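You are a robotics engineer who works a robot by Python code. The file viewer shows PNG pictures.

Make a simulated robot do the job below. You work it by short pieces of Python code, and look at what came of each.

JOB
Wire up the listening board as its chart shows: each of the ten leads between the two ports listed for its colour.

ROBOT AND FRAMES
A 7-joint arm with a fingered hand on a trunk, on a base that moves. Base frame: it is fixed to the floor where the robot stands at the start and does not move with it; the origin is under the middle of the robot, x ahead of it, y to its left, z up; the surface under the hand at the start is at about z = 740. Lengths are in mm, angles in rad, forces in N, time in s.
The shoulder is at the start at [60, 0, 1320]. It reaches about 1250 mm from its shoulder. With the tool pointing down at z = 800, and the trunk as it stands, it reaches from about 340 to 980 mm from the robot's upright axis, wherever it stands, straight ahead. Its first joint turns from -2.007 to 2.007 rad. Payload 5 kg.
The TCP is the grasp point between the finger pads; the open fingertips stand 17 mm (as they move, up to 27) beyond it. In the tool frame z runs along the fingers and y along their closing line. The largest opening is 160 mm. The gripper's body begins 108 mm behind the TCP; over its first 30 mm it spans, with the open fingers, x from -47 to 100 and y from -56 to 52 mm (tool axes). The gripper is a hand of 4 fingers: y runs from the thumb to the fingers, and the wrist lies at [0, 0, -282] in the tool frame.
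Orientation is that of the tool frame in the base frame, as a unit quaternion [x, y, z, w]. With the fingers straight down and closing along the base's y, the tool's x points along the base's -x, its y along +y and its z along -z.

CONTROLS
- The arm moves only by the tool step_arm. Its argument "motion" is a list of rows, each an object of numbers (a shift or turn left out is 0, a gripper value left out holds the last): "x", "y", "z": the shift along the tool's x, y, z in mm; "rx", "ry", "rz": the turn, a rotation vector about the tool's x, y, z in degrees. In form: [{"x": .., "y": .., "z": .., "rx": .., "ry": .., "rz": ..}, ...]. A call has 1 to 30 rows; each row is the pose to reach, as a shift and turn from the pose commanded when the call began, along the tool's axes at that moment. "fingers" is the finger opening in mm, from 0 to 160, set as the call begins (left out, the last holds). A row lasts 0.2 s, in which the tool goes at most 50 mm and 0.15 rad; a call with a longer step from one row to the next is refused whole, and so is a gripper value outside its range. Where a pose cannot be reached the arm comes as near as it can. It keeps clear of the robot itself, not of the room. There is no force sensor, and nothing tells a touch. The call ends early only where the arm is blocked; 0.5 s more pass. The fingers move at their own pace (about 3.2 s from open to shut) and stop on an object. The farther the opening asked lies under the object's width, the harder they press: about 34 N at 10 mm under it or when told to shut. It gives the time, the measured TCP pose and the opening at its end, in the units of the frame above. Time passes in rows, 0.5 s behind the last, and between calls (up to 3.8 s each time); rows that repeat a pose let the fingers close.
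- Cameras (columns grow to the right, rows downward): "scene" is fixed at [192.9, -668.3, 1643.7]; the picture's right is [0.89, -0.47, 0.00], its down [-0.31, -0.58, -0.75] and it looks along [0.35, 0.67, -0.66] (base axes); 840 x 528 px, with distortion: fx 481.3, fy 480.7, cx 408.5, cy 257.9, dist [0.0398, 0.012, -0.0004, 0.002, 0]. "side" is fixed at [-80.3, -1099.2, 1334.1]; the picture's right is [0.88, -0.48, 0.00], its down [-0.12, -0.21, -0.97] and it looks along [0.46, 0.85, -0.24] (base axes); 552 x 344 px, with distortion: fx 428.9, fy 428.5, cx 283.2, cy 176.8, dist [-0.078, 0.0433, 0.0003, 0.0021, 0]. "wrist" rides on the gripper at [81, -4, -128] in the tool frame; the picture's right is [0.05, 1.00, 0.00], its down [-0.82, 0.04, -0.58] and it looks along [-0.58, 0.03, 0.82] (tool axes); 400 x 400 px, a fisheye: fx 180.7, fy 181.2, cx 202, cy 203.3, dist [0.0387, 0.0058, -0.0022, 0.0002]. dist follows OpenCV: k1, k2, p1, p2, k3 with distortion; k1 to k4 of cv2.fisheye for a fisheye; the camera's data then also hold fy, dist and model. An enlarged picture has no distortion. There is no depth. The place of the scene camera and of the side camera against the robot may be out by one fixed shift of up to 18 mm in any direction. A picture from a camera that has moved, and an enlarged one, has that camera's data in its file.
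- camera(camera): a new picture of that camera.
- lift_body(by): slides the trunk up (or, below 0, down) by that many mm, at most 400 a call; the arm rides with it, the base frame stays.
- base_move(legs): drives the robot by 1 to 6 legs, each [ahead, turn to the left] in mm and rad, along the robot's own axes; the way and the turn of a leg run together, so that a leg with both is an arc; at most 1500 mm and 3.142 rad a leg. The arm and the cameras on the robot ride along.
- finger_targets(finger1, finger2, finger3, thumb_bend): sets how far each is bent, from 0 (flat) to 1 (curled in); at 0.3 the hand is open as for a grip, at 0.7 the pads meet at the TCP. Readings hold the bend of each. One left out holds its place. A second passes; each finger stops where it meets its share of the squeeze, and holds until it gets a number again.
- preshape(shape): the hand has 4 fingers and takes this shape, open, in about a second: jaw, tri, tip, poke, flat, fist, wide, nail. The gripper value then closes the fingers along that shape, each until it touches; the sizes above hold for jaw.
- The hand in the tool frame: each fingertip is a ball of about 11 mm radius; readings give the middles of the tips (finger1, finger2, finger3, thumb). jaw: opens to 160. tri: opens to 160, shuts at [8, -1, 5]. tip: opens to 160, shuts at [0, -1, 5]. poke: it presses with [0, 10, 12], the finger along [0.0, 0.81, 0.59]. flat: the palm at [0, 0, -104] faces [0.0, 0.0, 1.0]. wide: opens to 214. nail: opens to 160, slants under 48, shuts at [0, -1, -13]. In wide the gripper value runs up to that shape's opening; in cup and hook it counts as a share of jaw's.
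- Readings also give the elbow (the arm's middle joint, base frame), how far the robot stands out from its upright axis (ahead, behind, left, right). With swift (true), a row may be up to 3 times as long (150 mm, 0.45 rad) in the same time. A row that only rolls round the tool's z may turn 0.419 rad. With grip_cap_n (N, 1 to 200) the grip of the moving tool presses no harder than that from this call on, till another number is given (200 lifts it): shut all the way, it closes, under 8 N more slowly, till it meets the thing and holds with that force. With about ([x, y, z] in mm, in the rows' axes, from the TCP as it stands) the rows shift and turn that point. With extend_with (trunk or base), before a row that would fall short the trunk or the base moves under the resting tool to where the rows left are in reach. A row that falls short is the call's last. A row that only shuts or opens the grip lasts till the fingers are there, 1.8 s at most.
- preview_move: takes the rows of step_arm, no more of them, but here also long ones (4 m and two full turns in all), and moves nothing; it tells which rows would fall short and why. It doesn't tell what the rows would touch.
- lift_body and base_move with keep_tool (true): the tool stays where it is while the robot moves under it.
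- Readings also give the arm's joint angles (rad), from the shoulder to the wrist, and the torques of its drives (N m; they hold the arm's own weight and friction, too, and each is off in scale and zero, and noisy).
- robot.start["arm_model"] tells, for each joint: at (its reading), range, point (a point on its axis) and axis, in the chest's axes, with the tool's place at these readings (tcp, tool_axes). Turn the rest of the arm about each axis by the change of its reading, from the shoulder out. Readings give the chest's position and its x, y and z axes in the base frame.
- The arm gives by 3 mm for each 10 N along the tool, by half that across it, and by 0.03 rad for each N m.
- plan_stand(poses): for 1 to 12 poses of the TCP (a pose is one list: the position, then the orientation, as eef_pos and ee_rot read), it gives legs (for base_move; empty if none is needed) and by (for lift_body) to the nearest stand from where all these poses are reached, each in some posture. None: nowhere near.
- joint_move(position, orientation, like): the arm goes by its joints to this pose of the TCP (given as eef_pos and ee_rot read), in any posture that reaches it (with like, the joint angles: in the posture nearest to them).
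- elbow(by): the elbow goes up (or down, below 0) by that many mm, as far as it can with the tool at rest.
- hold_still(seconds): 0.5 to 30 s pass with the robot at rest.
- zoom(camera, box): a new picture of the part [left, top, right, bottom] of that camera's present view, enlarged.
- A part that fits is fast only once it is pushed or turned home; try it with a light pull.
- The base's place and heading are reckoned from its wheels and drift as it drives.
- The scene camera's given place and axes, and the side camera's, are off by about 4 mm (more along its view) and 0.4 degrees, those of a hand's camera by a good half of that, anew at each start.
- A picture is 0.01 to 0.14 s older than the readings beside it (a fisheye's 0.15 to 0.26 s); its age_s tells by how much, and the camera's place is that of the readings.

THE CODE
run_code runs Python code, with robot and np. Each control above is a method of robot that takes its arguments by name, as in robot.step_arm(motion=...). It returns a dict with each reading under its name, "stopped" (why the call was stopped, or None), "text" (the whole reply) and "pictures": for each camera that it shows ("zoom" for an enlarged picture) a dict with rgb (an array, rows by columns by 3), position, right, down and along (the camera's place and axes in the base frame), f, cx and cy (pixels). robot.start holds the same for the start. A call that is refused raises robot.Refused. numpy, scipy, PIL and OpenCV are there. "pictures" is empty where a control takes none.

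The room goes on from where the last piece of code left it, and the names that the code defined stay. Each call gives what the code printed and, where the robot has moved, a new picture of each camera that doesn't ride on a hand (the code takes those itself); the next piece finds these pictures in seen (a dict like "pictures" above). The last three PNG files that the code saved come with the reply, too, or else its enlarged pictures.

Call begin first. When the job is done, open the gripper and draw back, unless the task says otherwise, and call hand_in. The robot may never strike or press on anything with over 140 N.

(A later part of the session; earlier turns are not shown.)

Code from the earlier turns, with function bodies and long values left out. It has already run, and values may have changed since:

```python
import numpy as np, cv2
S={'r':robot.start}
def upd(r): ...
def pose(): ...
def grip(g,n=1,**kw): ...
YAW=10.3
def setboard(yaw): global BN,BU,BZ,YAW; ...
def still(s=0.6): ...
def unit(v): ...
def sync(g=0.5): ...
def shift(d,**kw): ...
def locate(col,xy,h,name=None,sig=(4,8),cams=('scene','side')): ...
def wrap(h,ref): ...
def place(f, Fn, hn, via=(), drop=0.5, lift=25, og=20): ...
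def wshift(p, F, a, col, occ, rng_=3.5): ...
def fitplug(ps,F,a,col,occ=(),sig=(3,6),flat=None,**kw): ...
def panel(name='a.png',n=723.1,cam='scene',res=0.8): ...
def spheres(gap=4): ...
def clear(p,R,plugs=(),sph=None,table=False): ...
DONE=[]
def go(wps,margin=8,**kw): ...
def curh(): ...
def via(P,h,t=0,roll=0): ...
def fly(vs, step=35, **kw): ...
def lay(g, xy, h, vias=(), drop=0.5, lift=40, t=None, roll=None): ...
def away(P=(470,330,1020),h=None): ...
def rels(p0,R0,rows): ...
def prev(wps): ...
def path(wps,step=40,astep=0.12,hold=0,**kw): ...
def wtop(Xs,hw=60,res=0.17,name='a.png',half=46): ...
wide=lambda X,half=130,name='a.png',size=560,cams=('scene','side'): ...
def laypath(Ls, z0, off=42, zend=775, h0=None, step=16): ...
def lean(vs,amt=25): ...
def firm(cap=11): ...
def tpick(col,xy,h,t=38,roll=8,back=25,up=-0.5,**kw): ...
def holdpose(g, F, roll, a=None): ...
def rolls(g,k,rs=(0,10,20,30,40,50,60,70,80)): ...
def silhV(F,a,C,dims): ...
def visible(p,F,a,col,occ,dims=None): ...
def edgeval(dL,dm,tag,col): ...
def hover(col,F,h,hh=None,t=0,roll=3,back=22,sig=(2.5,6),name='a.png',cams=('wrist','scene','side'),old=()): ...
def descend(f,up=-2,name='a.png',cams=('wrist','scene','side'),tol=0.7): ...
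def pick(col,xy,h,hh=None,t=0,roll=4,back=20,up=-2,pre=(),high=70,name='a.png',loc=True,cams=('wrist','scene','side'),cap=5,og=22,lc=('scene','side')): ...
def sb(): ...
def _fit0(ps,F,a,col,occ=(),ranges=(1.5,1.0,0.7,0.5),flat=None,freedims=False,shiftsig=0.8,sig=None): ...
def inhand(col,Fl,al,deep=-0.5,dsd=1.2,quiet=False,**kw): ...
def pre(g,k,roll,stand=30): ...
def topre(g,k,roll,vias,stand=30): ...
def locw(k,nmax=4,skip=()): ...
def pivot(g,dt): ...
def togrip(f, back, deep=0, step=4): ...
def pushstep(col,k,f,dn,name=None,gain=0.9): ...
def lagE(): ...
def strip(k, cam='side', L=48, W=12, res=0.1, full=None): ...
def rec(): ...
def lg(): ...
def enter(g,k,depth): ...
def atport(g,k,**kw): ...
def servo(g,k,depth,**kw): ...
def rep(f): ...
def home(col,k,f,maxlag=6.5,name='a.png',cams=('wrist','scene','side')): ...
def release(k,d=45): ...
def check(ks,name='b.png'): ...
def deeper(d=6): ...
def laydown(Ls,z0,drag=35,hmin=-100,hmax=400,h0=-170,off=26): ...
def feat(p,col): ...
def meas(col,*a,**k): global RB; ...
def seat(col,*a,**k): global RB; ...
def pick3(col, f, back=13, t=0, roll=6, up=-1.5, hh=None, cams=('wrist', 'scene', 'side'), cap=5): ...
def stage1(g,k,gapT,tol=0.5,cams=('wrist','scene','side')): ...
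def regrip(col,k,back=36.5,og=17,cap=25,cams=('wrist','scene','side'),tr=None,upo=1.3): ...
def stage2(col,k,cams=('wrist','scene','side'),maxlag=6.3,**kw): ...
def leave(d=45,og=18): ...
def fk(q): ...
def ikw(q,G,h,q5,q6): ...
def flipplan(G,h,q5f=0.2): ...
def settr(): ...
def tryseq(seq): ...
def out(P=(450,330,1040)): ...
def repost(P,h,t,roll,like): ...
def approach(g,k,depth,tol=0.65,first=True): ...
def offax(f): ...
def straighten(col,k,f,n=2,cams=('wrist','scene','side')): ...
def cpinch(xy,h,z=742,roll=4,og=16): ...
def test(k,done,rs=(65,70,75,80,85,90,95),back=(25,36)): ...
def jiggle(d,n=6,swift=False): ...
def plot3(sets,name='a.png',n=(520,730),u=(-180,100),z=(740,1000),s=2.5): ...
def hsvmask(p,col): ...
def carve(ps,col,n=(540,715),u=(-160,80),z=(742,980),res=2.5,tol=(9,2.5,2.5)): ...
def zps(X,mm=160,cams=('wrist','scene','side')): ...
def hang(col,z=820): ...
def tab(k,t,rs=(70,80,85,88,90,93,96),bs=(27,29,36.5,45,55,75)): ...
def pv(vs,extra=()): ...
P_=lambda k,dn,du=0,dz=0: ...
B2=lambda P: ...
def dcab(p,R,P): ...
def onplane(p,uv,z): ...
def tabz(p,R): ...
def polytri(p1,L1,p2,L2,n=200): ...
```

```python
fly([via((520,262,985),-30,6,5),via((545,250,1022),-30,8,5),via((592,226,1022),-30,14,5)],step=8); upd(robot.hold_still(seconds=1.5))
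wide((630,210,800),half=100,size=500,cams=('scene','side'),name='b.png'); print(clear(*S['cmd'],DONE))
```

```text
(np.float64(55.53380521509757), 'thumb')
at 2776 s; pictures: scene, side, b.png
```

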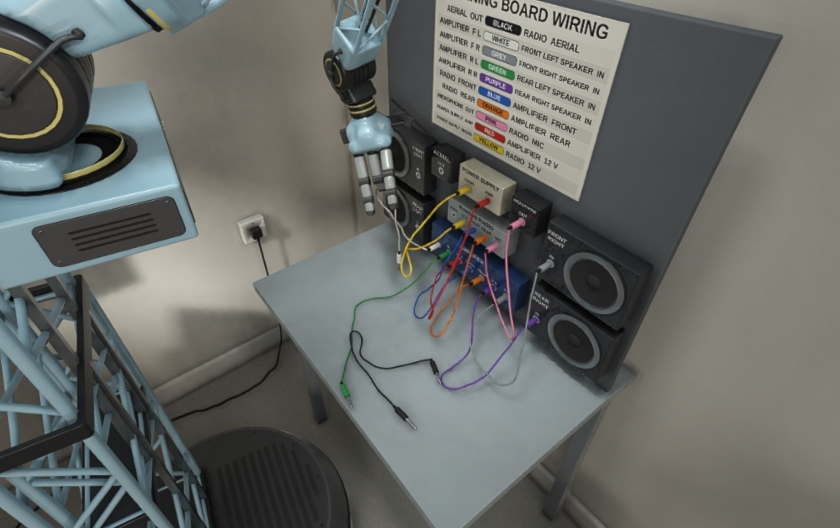

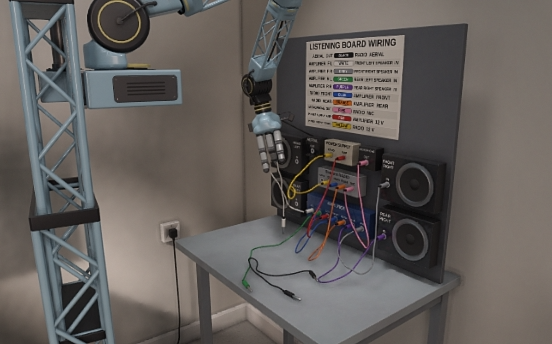

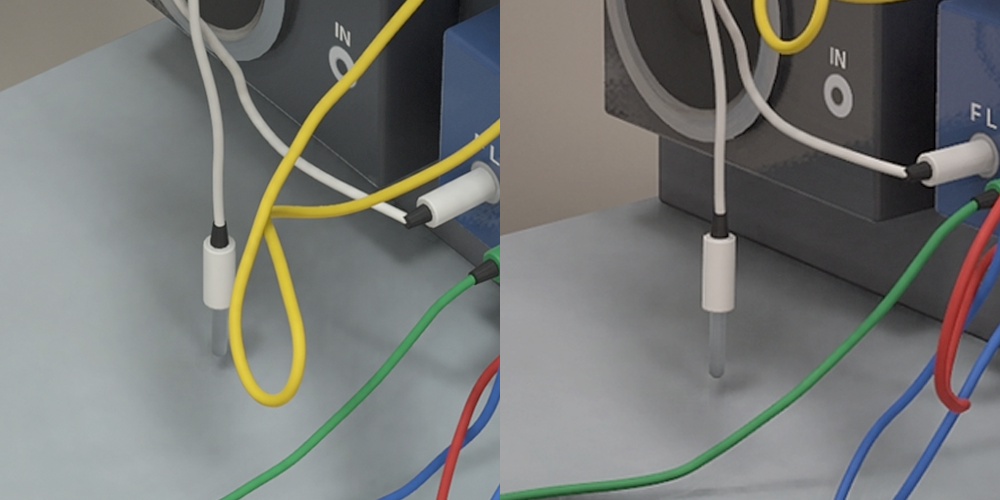

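```python
fly([via((594,225,1008),-30,14,5)],step=4)
fly([via((570,238,1000),-30,10,5),via((535,256,982),-30,6,5),via((502,272,952),-30,6,5),via((486,278,930),-30,6,5)],step=6); still()
wide((570,240,830),half=150,size=620,cams=('wrist','scene','side'))
```

```text
at 2784 s; pictures: scene, side, a.png
```

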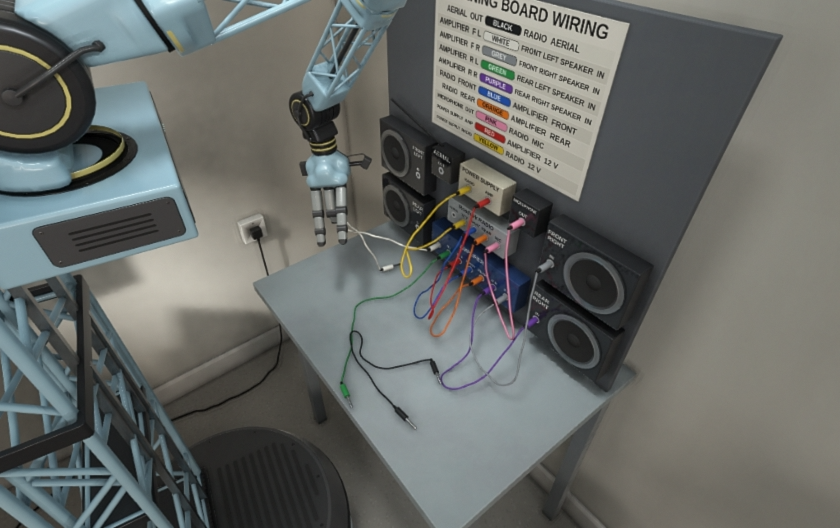

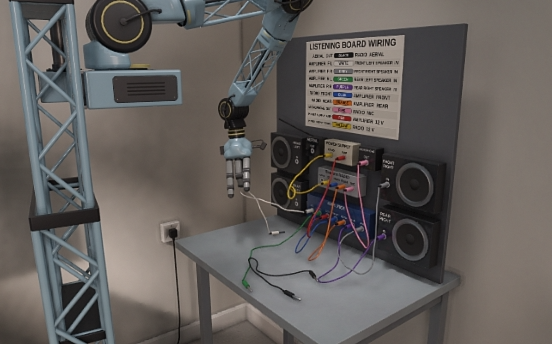

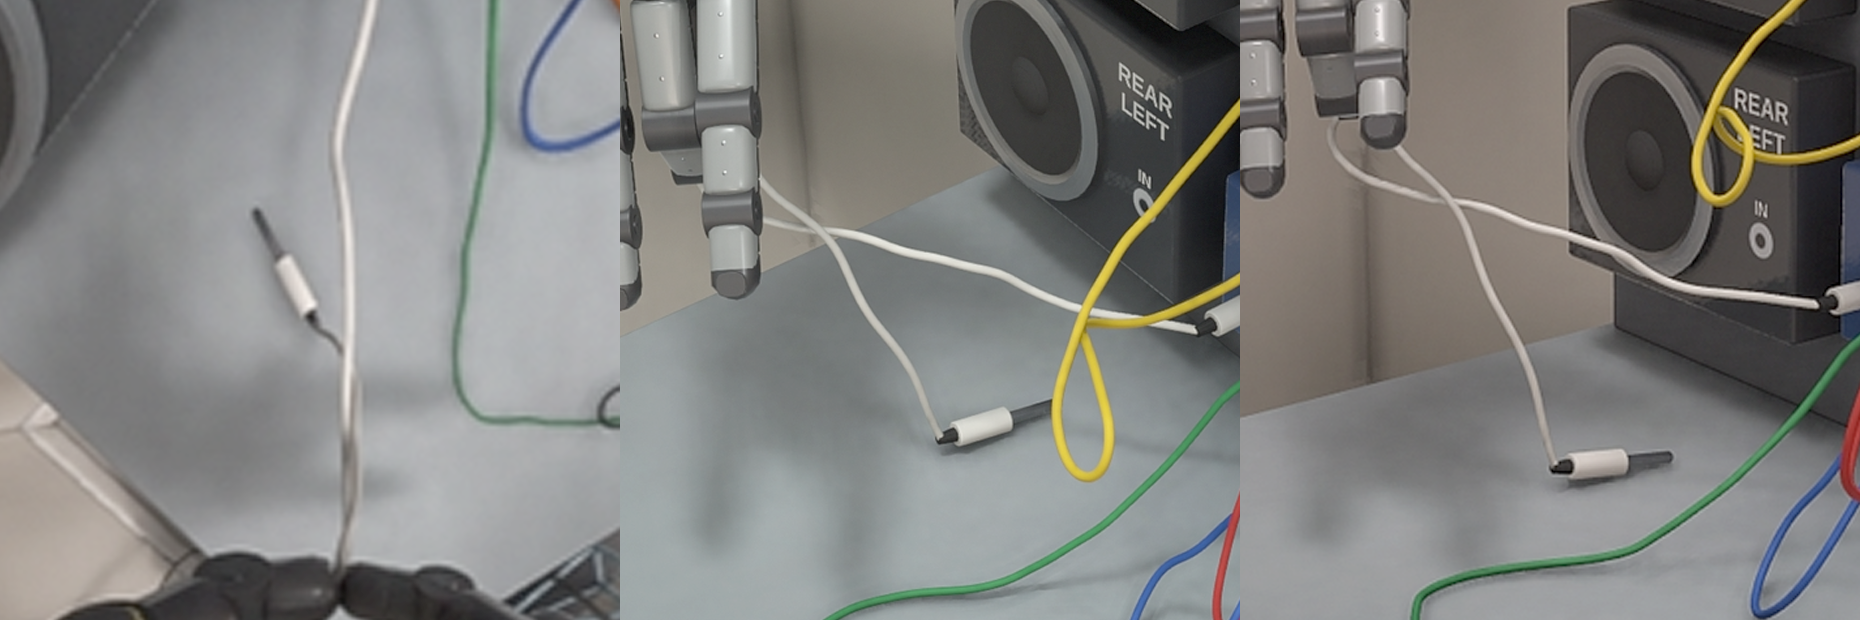

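```python
fly([via((465,215,905),-10,6,5),via((452,160,850),15,6,5),via((455,120,790),30,10,8)],step=8); still()
wide((560,180,800),half=150,size=560,cams=('scene','side'),name='b.png')
grip(22,1,grip_cap_n=200); shift([-15,10,50],step=10); fly([via((430,220,980),0,15,10)],step=25); still(); sync(1)
wide((560,170,790),half=150,size=620,cams=('wrist','scene','side'))
```

```text
at 2797 s; pictures: scene, side, b.png, a.png
```

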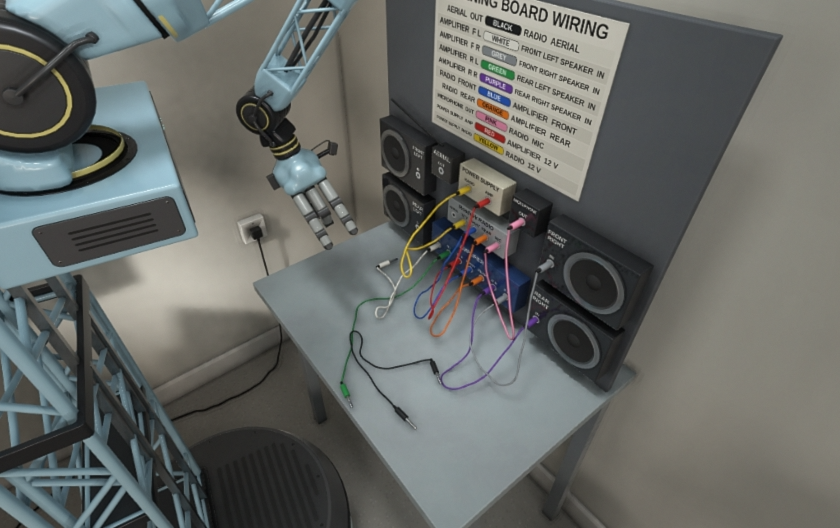

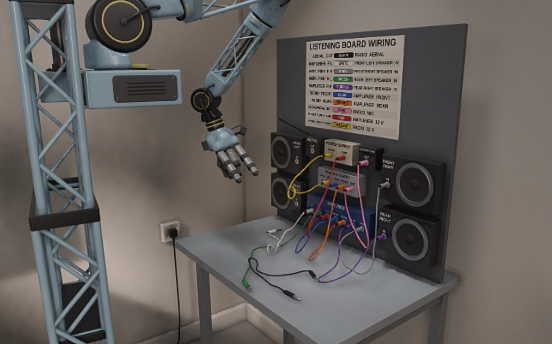

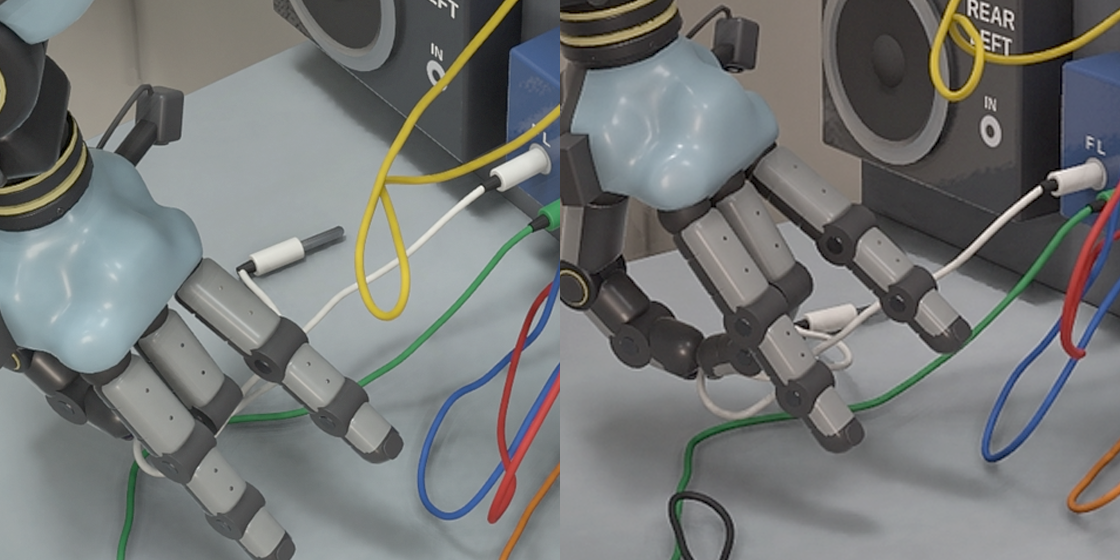

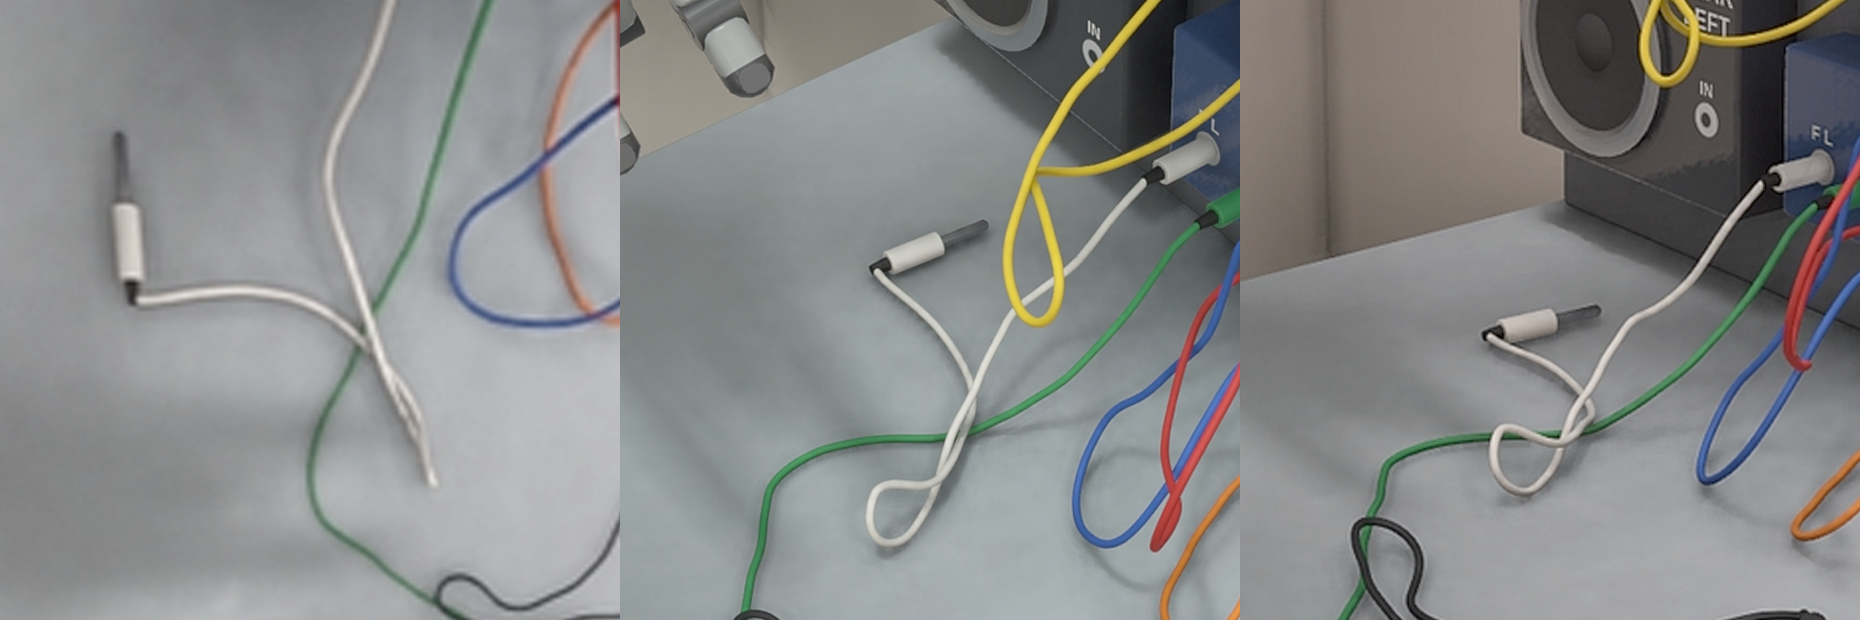

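```python
k='rAer'
r=upd(robot.lift_body(by=50,keep_tool=True)); S['cmd']=pose(); still(); sync(1)
f=locate('black',(423,-195),-77,name='b.png'); print(f['F'],f['h'],f['q'])
g=tpick('black',f['F'][:2],f['h'],back=25,roll=8,t=39,pre=[via((400,60,980),-40,25,8),via((400,-110,890),-75,39,8)]); print(g['txt'],S['r']['joint angles'],S['r']['elbow'])
T=g['tilt']; tab(k,T,rs=(70,75,80,85))
```

```text
[ 425.  -194.6  746. ] -75.77269939886956 ['69/80', '66/77']
black F [ 425.  -194.7  746.1] h -75.8 e -0.0 q ['68/80', '66/76'] sh [] sd [0.1 0.2 0.1 0.2 0.2]
black F [ 425.  -194.7  746.1] h -75.6 e -0.1 q ['71/83', '69/80', '68/78'] sh [-1.1  0.6 -0. ] sd [0.1 0.2 0.1 0.2 0.1]
descend  [ 1.8  0.4 -1.4] 69/85 [ 0.3 -0.2 -0.3] 68/85
t 2810.4 [0.09, 0.74, 0.09, 0.58] [[117, -8], [11, -12], [118, -8], [-18, -13]]
inhand: back 26.9 deep -0.6 lat -1.2 tilt 52.0 yaw -0.5 q 52/59 39/50 40/55 F [ 427.1 -195.8  750.1]
t 2813.5 [0.09, 0.74, 0.01, 0.59] [[115, -6], [11, -12], [126, -16], [-17, -12]]
inhand: back 27.0 deep -0.6 lat -1.1 tilt 52.3 yaw 2.4 q 52/60 38/50 43/57 F [ 425.4 -196.4  750.1]
back 27.0 deep -0.6 lat -1.1 tilt 52.3 yaw 2.4 q 52/60 38/50 43/57 [0.365, 1.691, 0.271, 1.927, 0.949, -1.169, 1.688] [521.5, -164.4, 1387.1]
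70 ['3 f3', '5 f3', '11 f3', '18 f3', '26 f3', '34 f1']
75 ['6 f3', '7 f3', '12 f3', '18 f3', '26 f3', '38 f2']
80 ['11 f1', '12 f3', '16 f3', '21 f3', '28 f3', '39 f2']
85 ['9 f1', '11 f1', '19 f1', '26 f3', '32 f2', '40 f2']
at 2814 s; pictures: scene, side, b.png, a.png
```

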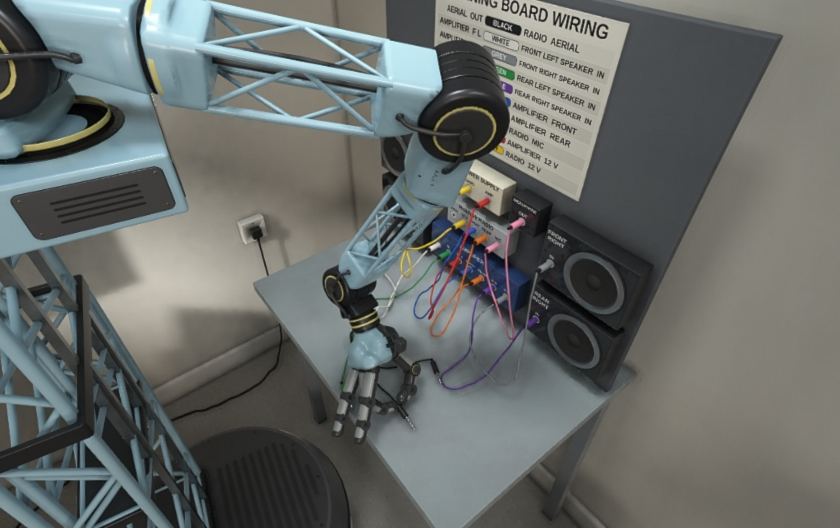

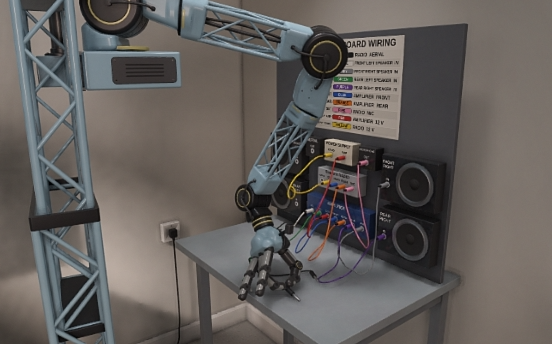

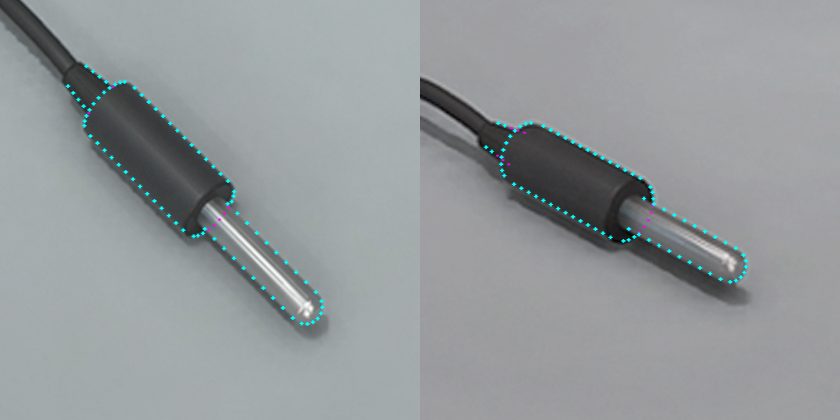

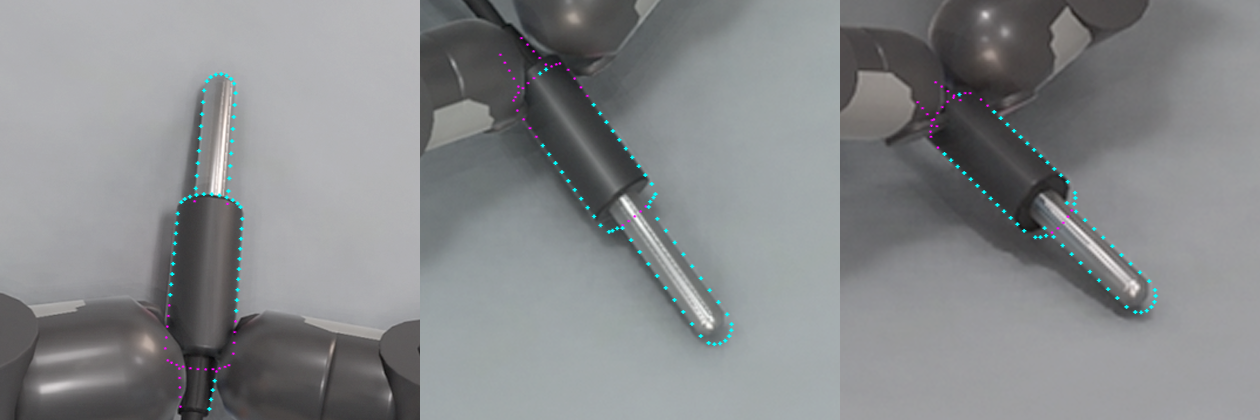

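```python
shift([0,0,-9],step=4); grip(0,1,grip_cap_n=3); grip(20,1,grip_cap_n=200); shift([0,5,35],step=8); still()
f=locate('black',(425,-195),-76,name=None,cams=('wrist','scene','side')); print(f['F'],f['h'],f['q'])
g=tpick('black',f['F'][:2],f['h'],back=23,roll=8,t=39,up=-1.0,high=35); print(g['txt'])
```

```text
[ 422.9 -194.4  746.1] -82.23135302946329 ['22/59', '27/77', '26/74']
black F [ 422.8 -194.3  746. ] h -82.0 e -0.0 q ['31/80', '26/74'] sh [] sd [0.1 0.2 0.1 0.4 0.2]
black F [ 423.1 -194.4  746.1] h -83.0 e -0.0 q ['26/65', '21/76', '49/73'] sh [-0.   1.3 -0.4] sd [0.1 0.3 0.1 0.3 0.2]
Traceback (most recent call last):
  File "code312", line 3, in <module>
    g=tpick('black',f['F'][:2],f['h'],back=23,roll=8,t=39,up=-1.0,high=35); print(g['txt'])
  File "code72", line 5, in tpick
    g=pick(col,np.array(xy,float),h,t=t,roll=roll,back=back,up=up,high=kw.pop('high',50),**kw); firm(); still()
RuntimeError: poor fit
at 2821 s; pictures: scene, side, a.png
```

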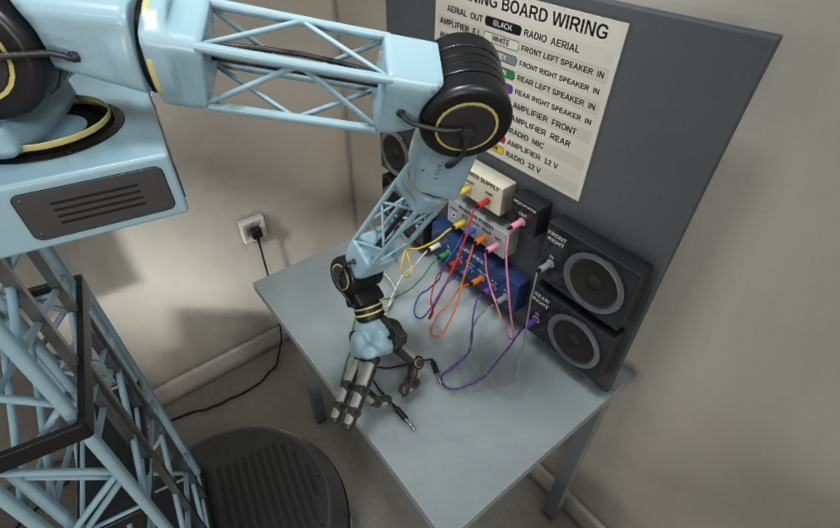

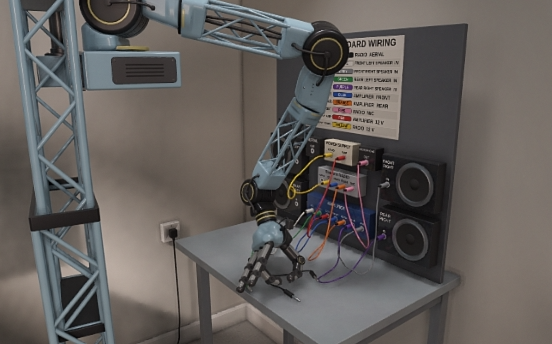

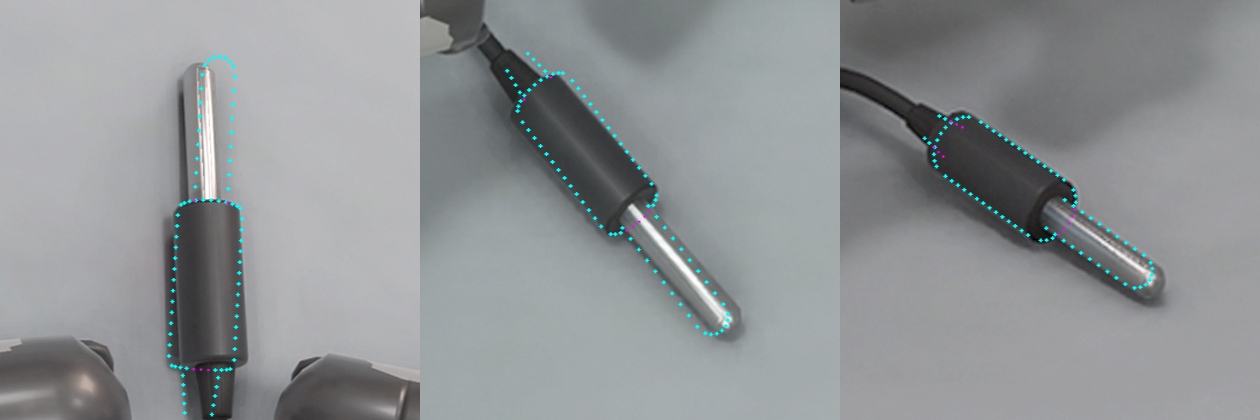

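```python
a0=unit(np.array([np.cos(np.radians(-75.5)),np.sin(np.radians(-75.5)),-0.1]))
f=meas('black',np.array([423,-194.5,746.]),a0,sig=(2,4),name='b.png'); f['h']=np.degrees(np.arctan2(f['a'][1],f['a'][0])); print(f['F'],f['a'],f['h'],f['q'])
assert abs(f['h']+75)<5
g=pick3('black',f,back=22.5,t=35,roll=8,up=-1.0); firm(); still()
g2=inhand('black',g['Fl'],g['al'],sig=(1,3),name='a.png'); g2['hh']=g['hh']; g2['ph']=g['ph']; g=g2
```

```text
[ 423.7 -194.5  745.5] [ 0.2 -1.  -0.1] -77.32825274506065 ['65/79', '69/80', '69/78']
[-0.9 -0.1  0.4] ['63/85', '67/80', '69/78']
[ 0.4  0.5 -1.1] ['59/85', '68/80', '69/78']
[ 0.3 -0.5 -0.4] ['64/85', '69/80', '69/78']
t 2830.3 [0.06, 0.74, 0.08, 0.59] [[119, -10], [12, -12], [117, -11], [-17, -15]]
inhand: back 21.7 deep -0.1 lat -0.6 tilt 39.7 yaw -1.7 q 49/61 46/53 49/54 F [ 424.3 -194.9  757.9]
t 2833.4 [0.0, 0.74, 0.04, 0.59] [[125, -16], [12, -11], [121, -10], [-17, -15]]
inhand: back 21.7 deep -0.1 lat -0.6 tilt 39.7 yaw -1.4 q 48/58 45/53 49/55 F [ 424.1 -195.2  757.9]
at 2834 s; pictures: scene, side, b.png, a.png
```

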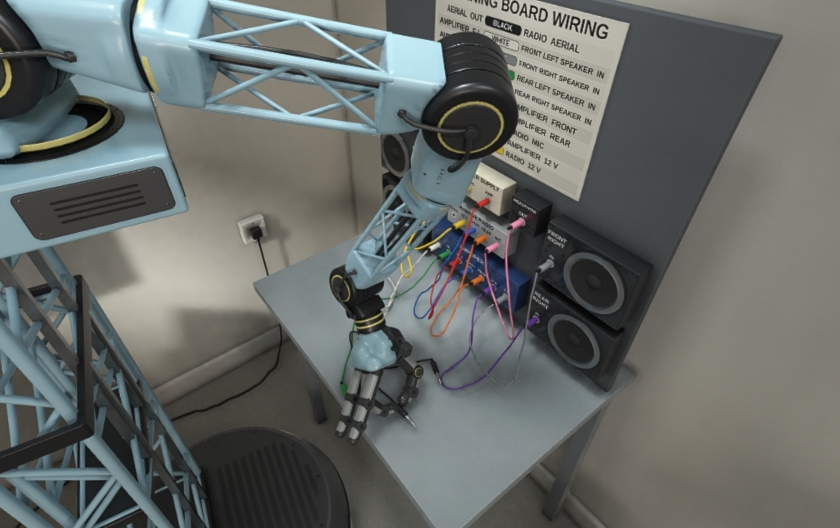

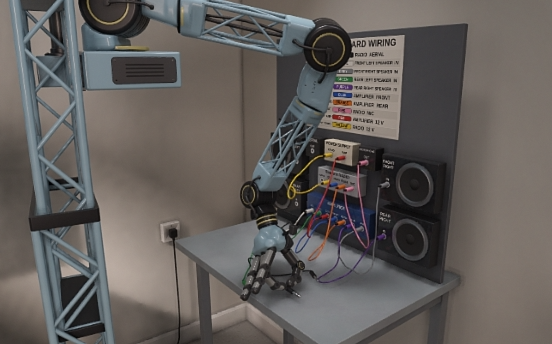

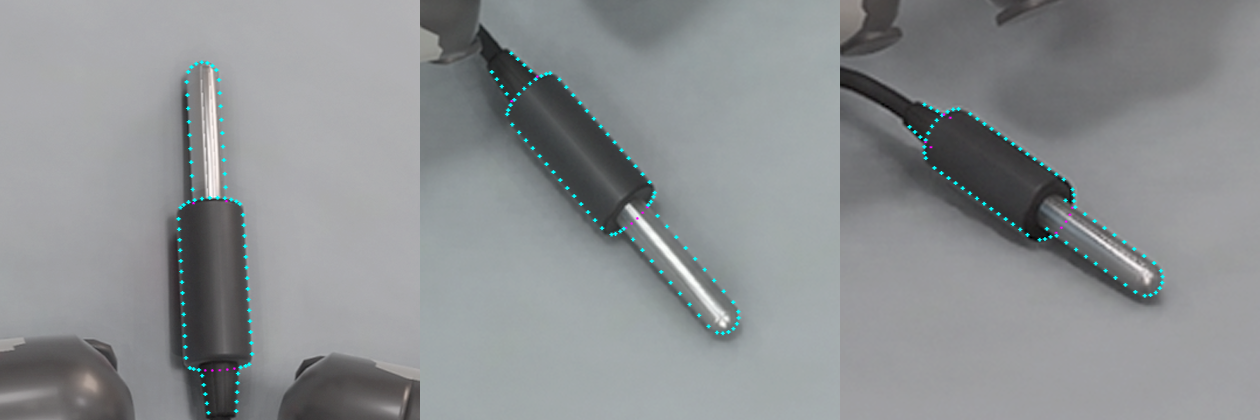

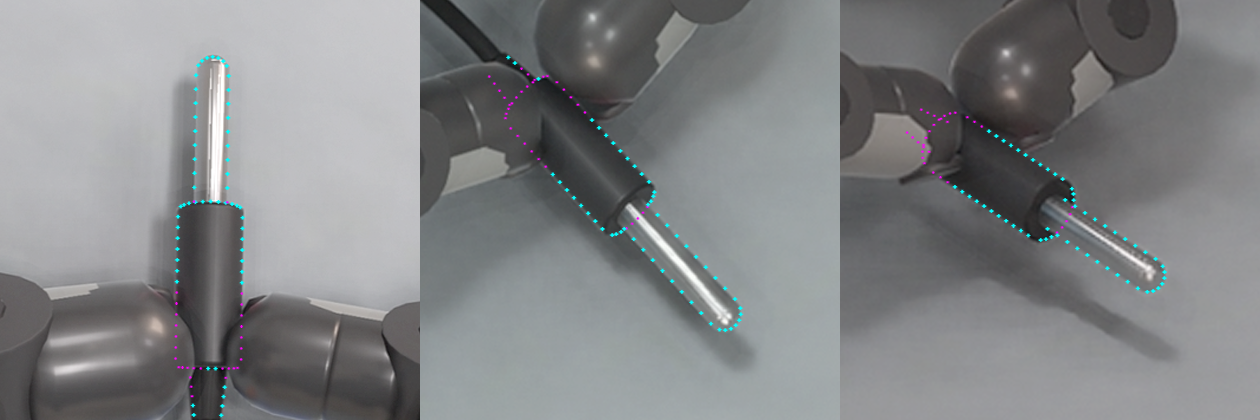

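```python
T=g['tilt']; vs=[via((420,-145,810),-70,38,30),via((425,-30,865),-45,36,60),via((450,110,915),-15,34,72),via((560,160,962),YAW,T,80)]
p,R=pre(g,k,80,16); print(pv(vs,[(p+BU*20,R),(p,R),pre(g,k,80,-28)]))
fly(vs,step=15); go([(p+BU*20,R),(p,R)],step=10); S['tr']=(T,80); S['h']=YAW; still(); sync(1)
g=atport(g,k,sig=(1.5,6)); wide((560,30,860),half=220,size=620,name='b.png'); print(S['r']['elbow'],S['r']['joint angles'])
```

```text
every row is in reach
tip [-17.7   3.9   2.4] front [-47.3   1.3   2. ] dir u 5.0 z 0.9 | back 22.0 deep -0.5 lat -0.6 tilt 34.8 yaw -1.2 q 49/59 43/61 41/65 ['rAer', 0.01]
[493.3, 249.7, 1463.8] [-0.515, 1.541, 0.115, 1.773, 1.223, -1.614, 0.251]
at 2846 s; pictures: scene, side, a.png, b.png
```

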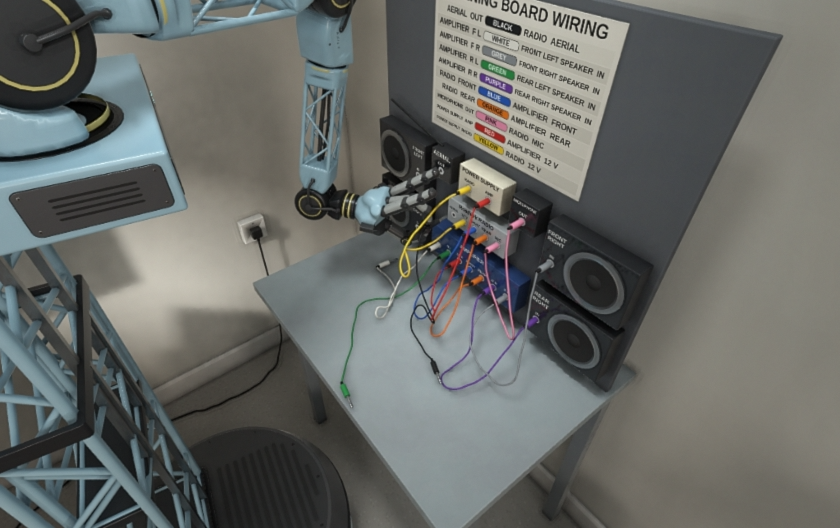

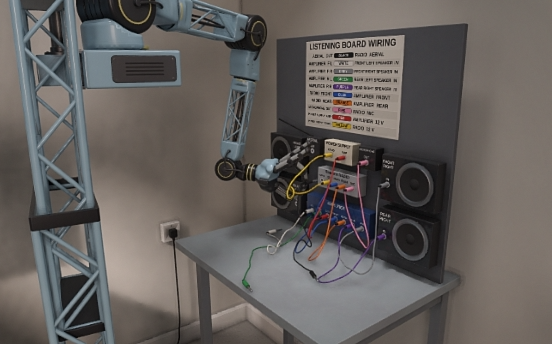

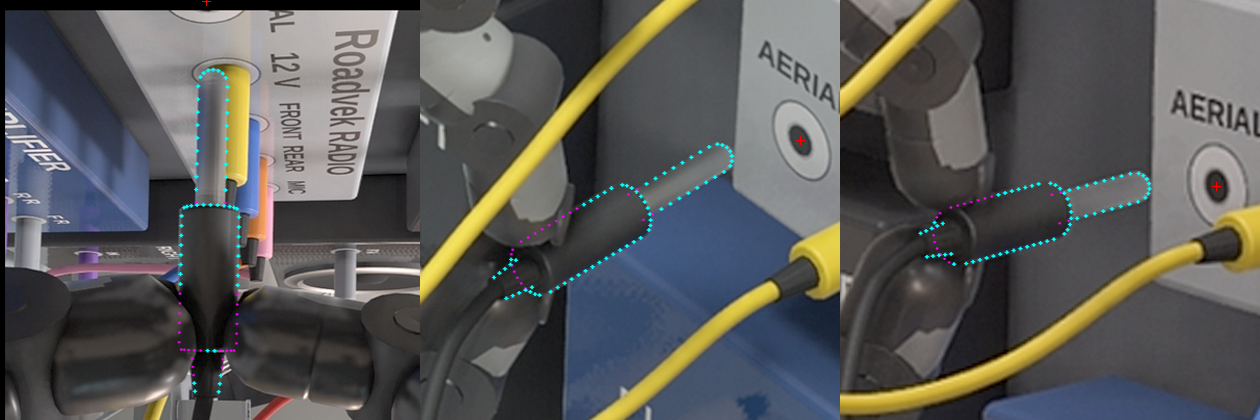

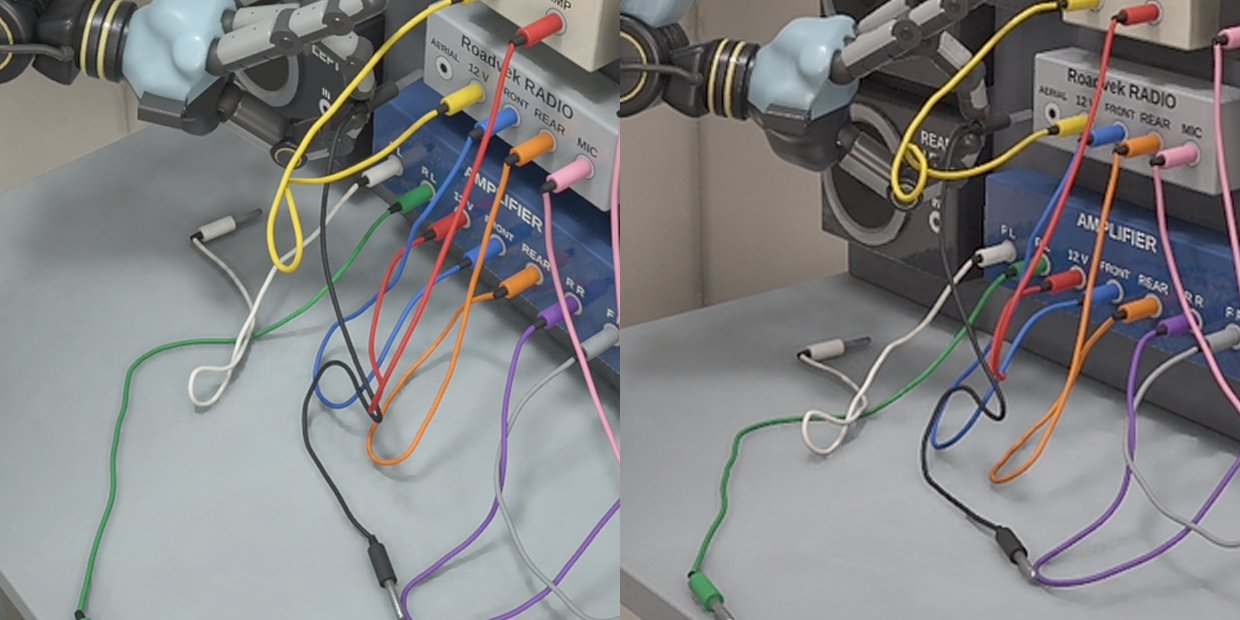

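```python
import inspect
f=stage1(g,k,12)
```

```text
tip [-3.2  0.4  1.4] front [-32.8  -0.1   1.2] dir u 1.0 z 0.3 | back 21.9 deep -0.4 lat -0.6 tilt 34.7 yaw -1.2 q 51/60 48/59 36/62 []
tip [-2.8  0.5 -0.6] front [-32.5   0.2  -0.7] dir u 0.6 z 0.4 | back 21.9 deep -0.0 lat -0.6 tilt 34.6 yaw -1.2 q 45/60 50/62 38/62 []
tip [ 2.7  0.6 -1.1] front [-27.    0.2  -1.5] dir u 0.8 z 0.7 | back 21.9 deep -0.3 lat -0.6 tilt 34.3 yaw -0.9 q 40/50 41/53 33/52 []
lag [ 1.7  1.2 -1.4]
tip [ 9.5  1.1 -0.7] front [-20.2   1.   -1.5] dir u 0.3 z 1.7 | back 21.5 deep -0.5 lat -0.4 tilt 34.6 yaw 0.1 q 38/46 29/53 20/48 ['aer', 0.0]
seat: gap0 19.8 front [-19.6  -0.2  -0.7] dir 0.9 1.3 36/43 37/48 30/46 grip [-41.5   0.7  -0.9]
seat: gap0 17.2 front [-17.7  -0.1  -0.4] dir 0.1 0.6 40/42 41/48 31/47 grip [-39.5   1.1  -0.4]
   back 21.7 lag [1.  1.5 0.4] dT [ 0.3 -1.6 -0.8 -2.1 -1.1 -0.2 -0.1]
seat: gap0 14.5 front [-14.3  -0.3  -0.4] dir 1.7 1.0 34/41 35/48 29/46 grip [-35.9   0.1  -0.5]
   back 21.7 lag [ 0.8  0.4 -1.2] dT [ 0.4 -1.3 -0.2 -2.  -0.8  0.  -0.2]
seat: gap0 12.5 front [-13.   -0.2  -0.5] dir 0.9 0.9 31/39 36/44 27/42 grip [-34.7   0.5  -0.7]
   back 21.7 lag [ 0.6  1.1 -0. ] dT [ 0.3 -1.6  0.1 -1.7 -0.9  0.  -0.3]
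seat: gap0 13.0 front [-12.4  -0.4  -0. ] dir 1.5 0.1 32/37 38/47 29/47 grip [-34.2   0.8   0.3]
   back 21.8 lag [-0.4  0.5  0. ] dT [ 0.5 -1.8 -0.7 -2.6 -0.9 -0.3 -0.1]
at 2860 s; pictures: scene, side, a.png
```

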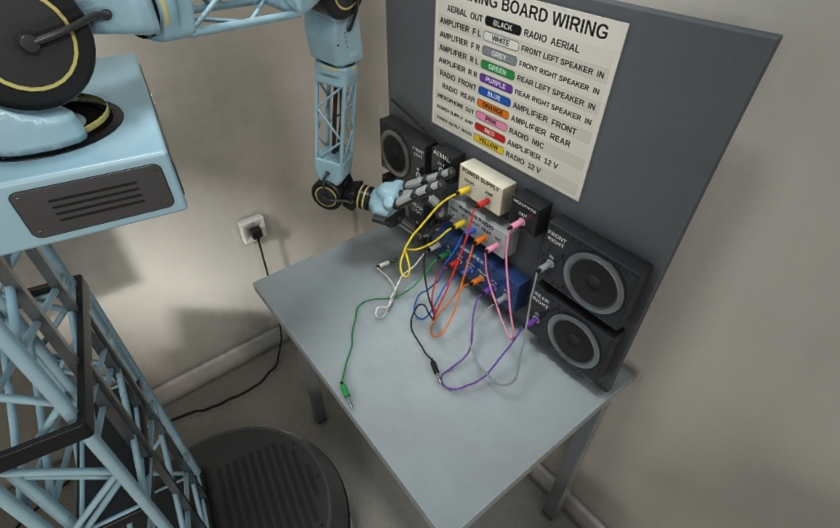

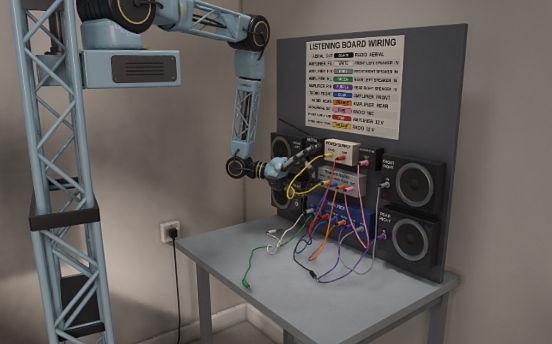

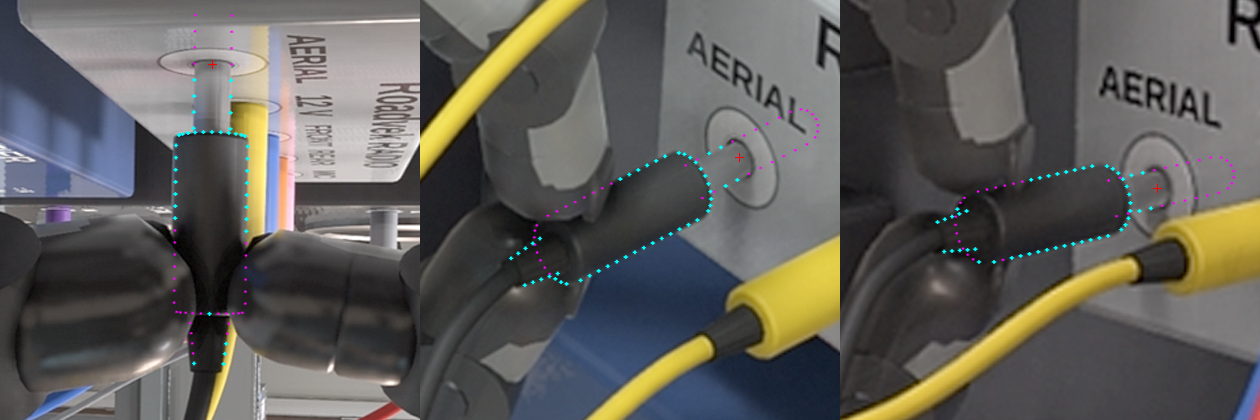

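```python
f=stage2('black',k)
```

```text
seat: gap0 11.8 front [-12.   -0.5  -0.1] dir -0.3 0.8 48/66 36/52 40/54 grip [-32.5   1.3   0.5]
seat: gap0 11.8 front [-11.9  -0.1  -0.2] dir 0.8 0.4 41/63 41/51 46/58 grip [-47.7  -1.1  -0.7]
seat: gap0 12.0 front [-12.   -0.3  -0.1] dir 0.6 0.4 43/61 46/53 44/55 grip [-48.3  -0.9   0.1]
seat: gap0 12.0 front [-12.   -0.3  -0.3] dir 1.1 0.7 34/46 41/50 35/45 grip [-48.7  -0.6   0.2]
   back 36.7 lag [-0.3  0.2  0.1] dT [ 0.3  0.9 -0.2  0.2 -0.   0.1 -0. ]
seat: gap0 12.0 front [-12.1  -0.    0.1] dir 0.0 -0.1 37/49 41/46 36/42 grip [-48.2  -1.1   0.8]
seat: gap0 11.0 front [-10.9  -0.2  -0.1] dir 1.5 0.3 37/46 43/50 37/46 grip [-47.4  -0.9   0.6]
   back 36.4 lag [-2.  -0.7  0.1] dT [ 0.2 -3.2 -0.8 -2.3 -1.5 -0.3 -0.1]
seat: gap0 10.5 front [-10.1  -0.3  -0.1] dir 1.1 0.7 35/44 43/48 35/47 grip [-46.2   0.2   0.4]
   back 36.0 lag [-4.4 -0.6 -0.2] dT [ 0.4 -5.2 -1.8 -4.1 -2.1 -0.4  0. ]
seat: gap0 7.2 front [-7.1 -0.1 -0.1] dir 1.5 0.9 31/40 33/45 36/44 grip [-42.    0.3   0.2]
   back 34.9 lag [-3.6 -0.1 -0.7] dT [ 0.5 -4.8 -0.9 -4.  -2.  -0.2 -0. ]
seat: gap0 2.5 front [-2.9 -0.1 -0. ] dir 1.2 0.9 29/39 36/46 32/44 grip [-37.8   0.7   0.4]
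   back 34.9 lag [-2.6 -0.6 -0.7] dT [ 0.3 -5.  -1.2 -4.2 -2.  -0.1  0. ]
seat: gap0 1.0 front [-0.6  0.   0.1] dir 0.3 0.9 14/24 27/34 27/35 grip [-34.9   1.7   0.6]
   back 34.3 lag [-2.1  0.2 -0.6] dT [ 0.6 -4.3 -1.6 -3.6 -2.  -0.1  0.1]
seat: gap0 1.0 front [ 0.2  0.1 -0. ] dir 0.7 0.7 16/26 28/34 27/35 grip [-34.7   0.8   0.4]
   back 34.9 lag [-3.7  0.4 -1. ] dT [-1.  -6.2 -1.6 -5.3 -2.8 -0.1 -0. ]
seat: gap0 1.0 front [ 0.4  0.3 -0.1] dir 1.2 -0.1 21/27 28/35 25/37 grip [-34.5   1.4   1. ]
   back 34.8 lag [-5.   0.2  0.1] dT [ 1.2 -7.2 -2.5 -6.2 -2.8 -0.3  0.1]
seat: gap0 1.0 front [ 0.3 -0.1  0.1] dir 0.1 0.2 15/24 26/37 30/41 grip [-33.5   2.8   1.1]
   back 33.8 lag [-6.9  1.2  1.1] dT [ 1.2 -7.2 -3.1 -6.8 -3.  -0.3  0.1]
at 2881 s; pictures: scene, side, a.png, b.png
```

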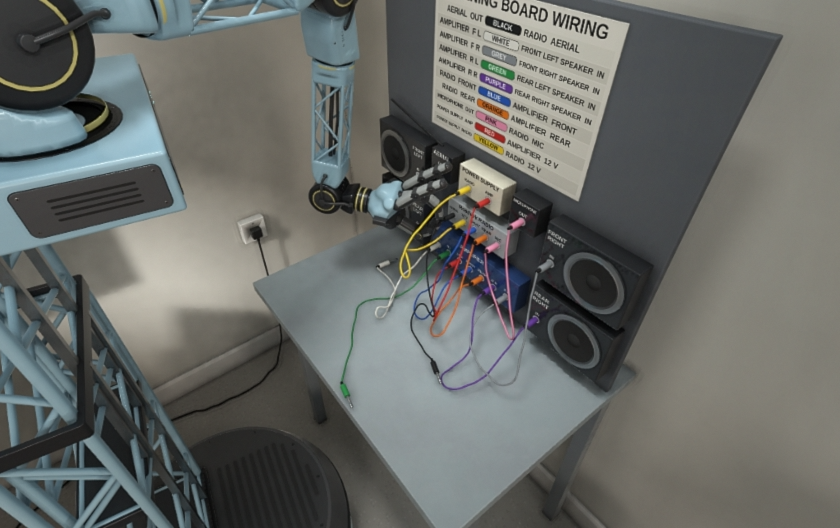

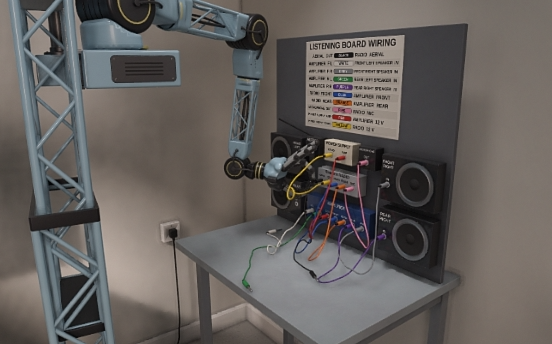

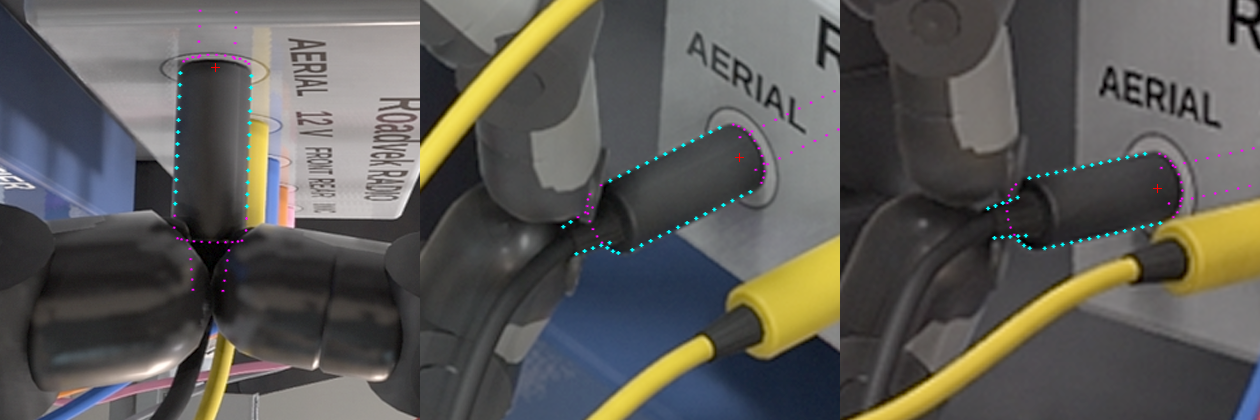

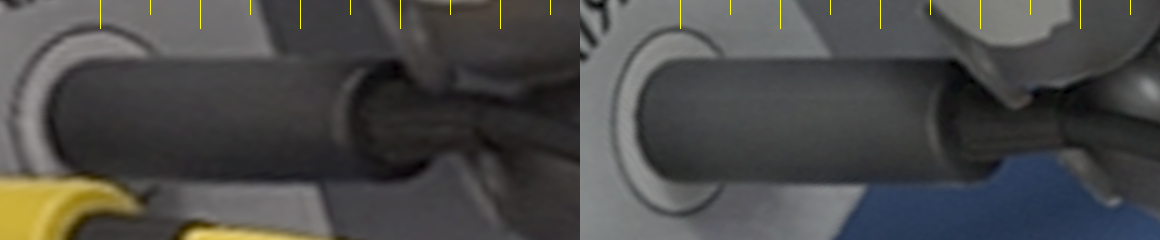

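```python
release(k); out((440,280,1040)); check(['rAer','r12','psR','aFL'])
```

```text
[518.3, 80.4, 1680.2] [-0.112, 1.119, 0.735, 2.231, 1.41, -0.899, 0.646]
at 2893 s; pictures: scene, side, b.png
```

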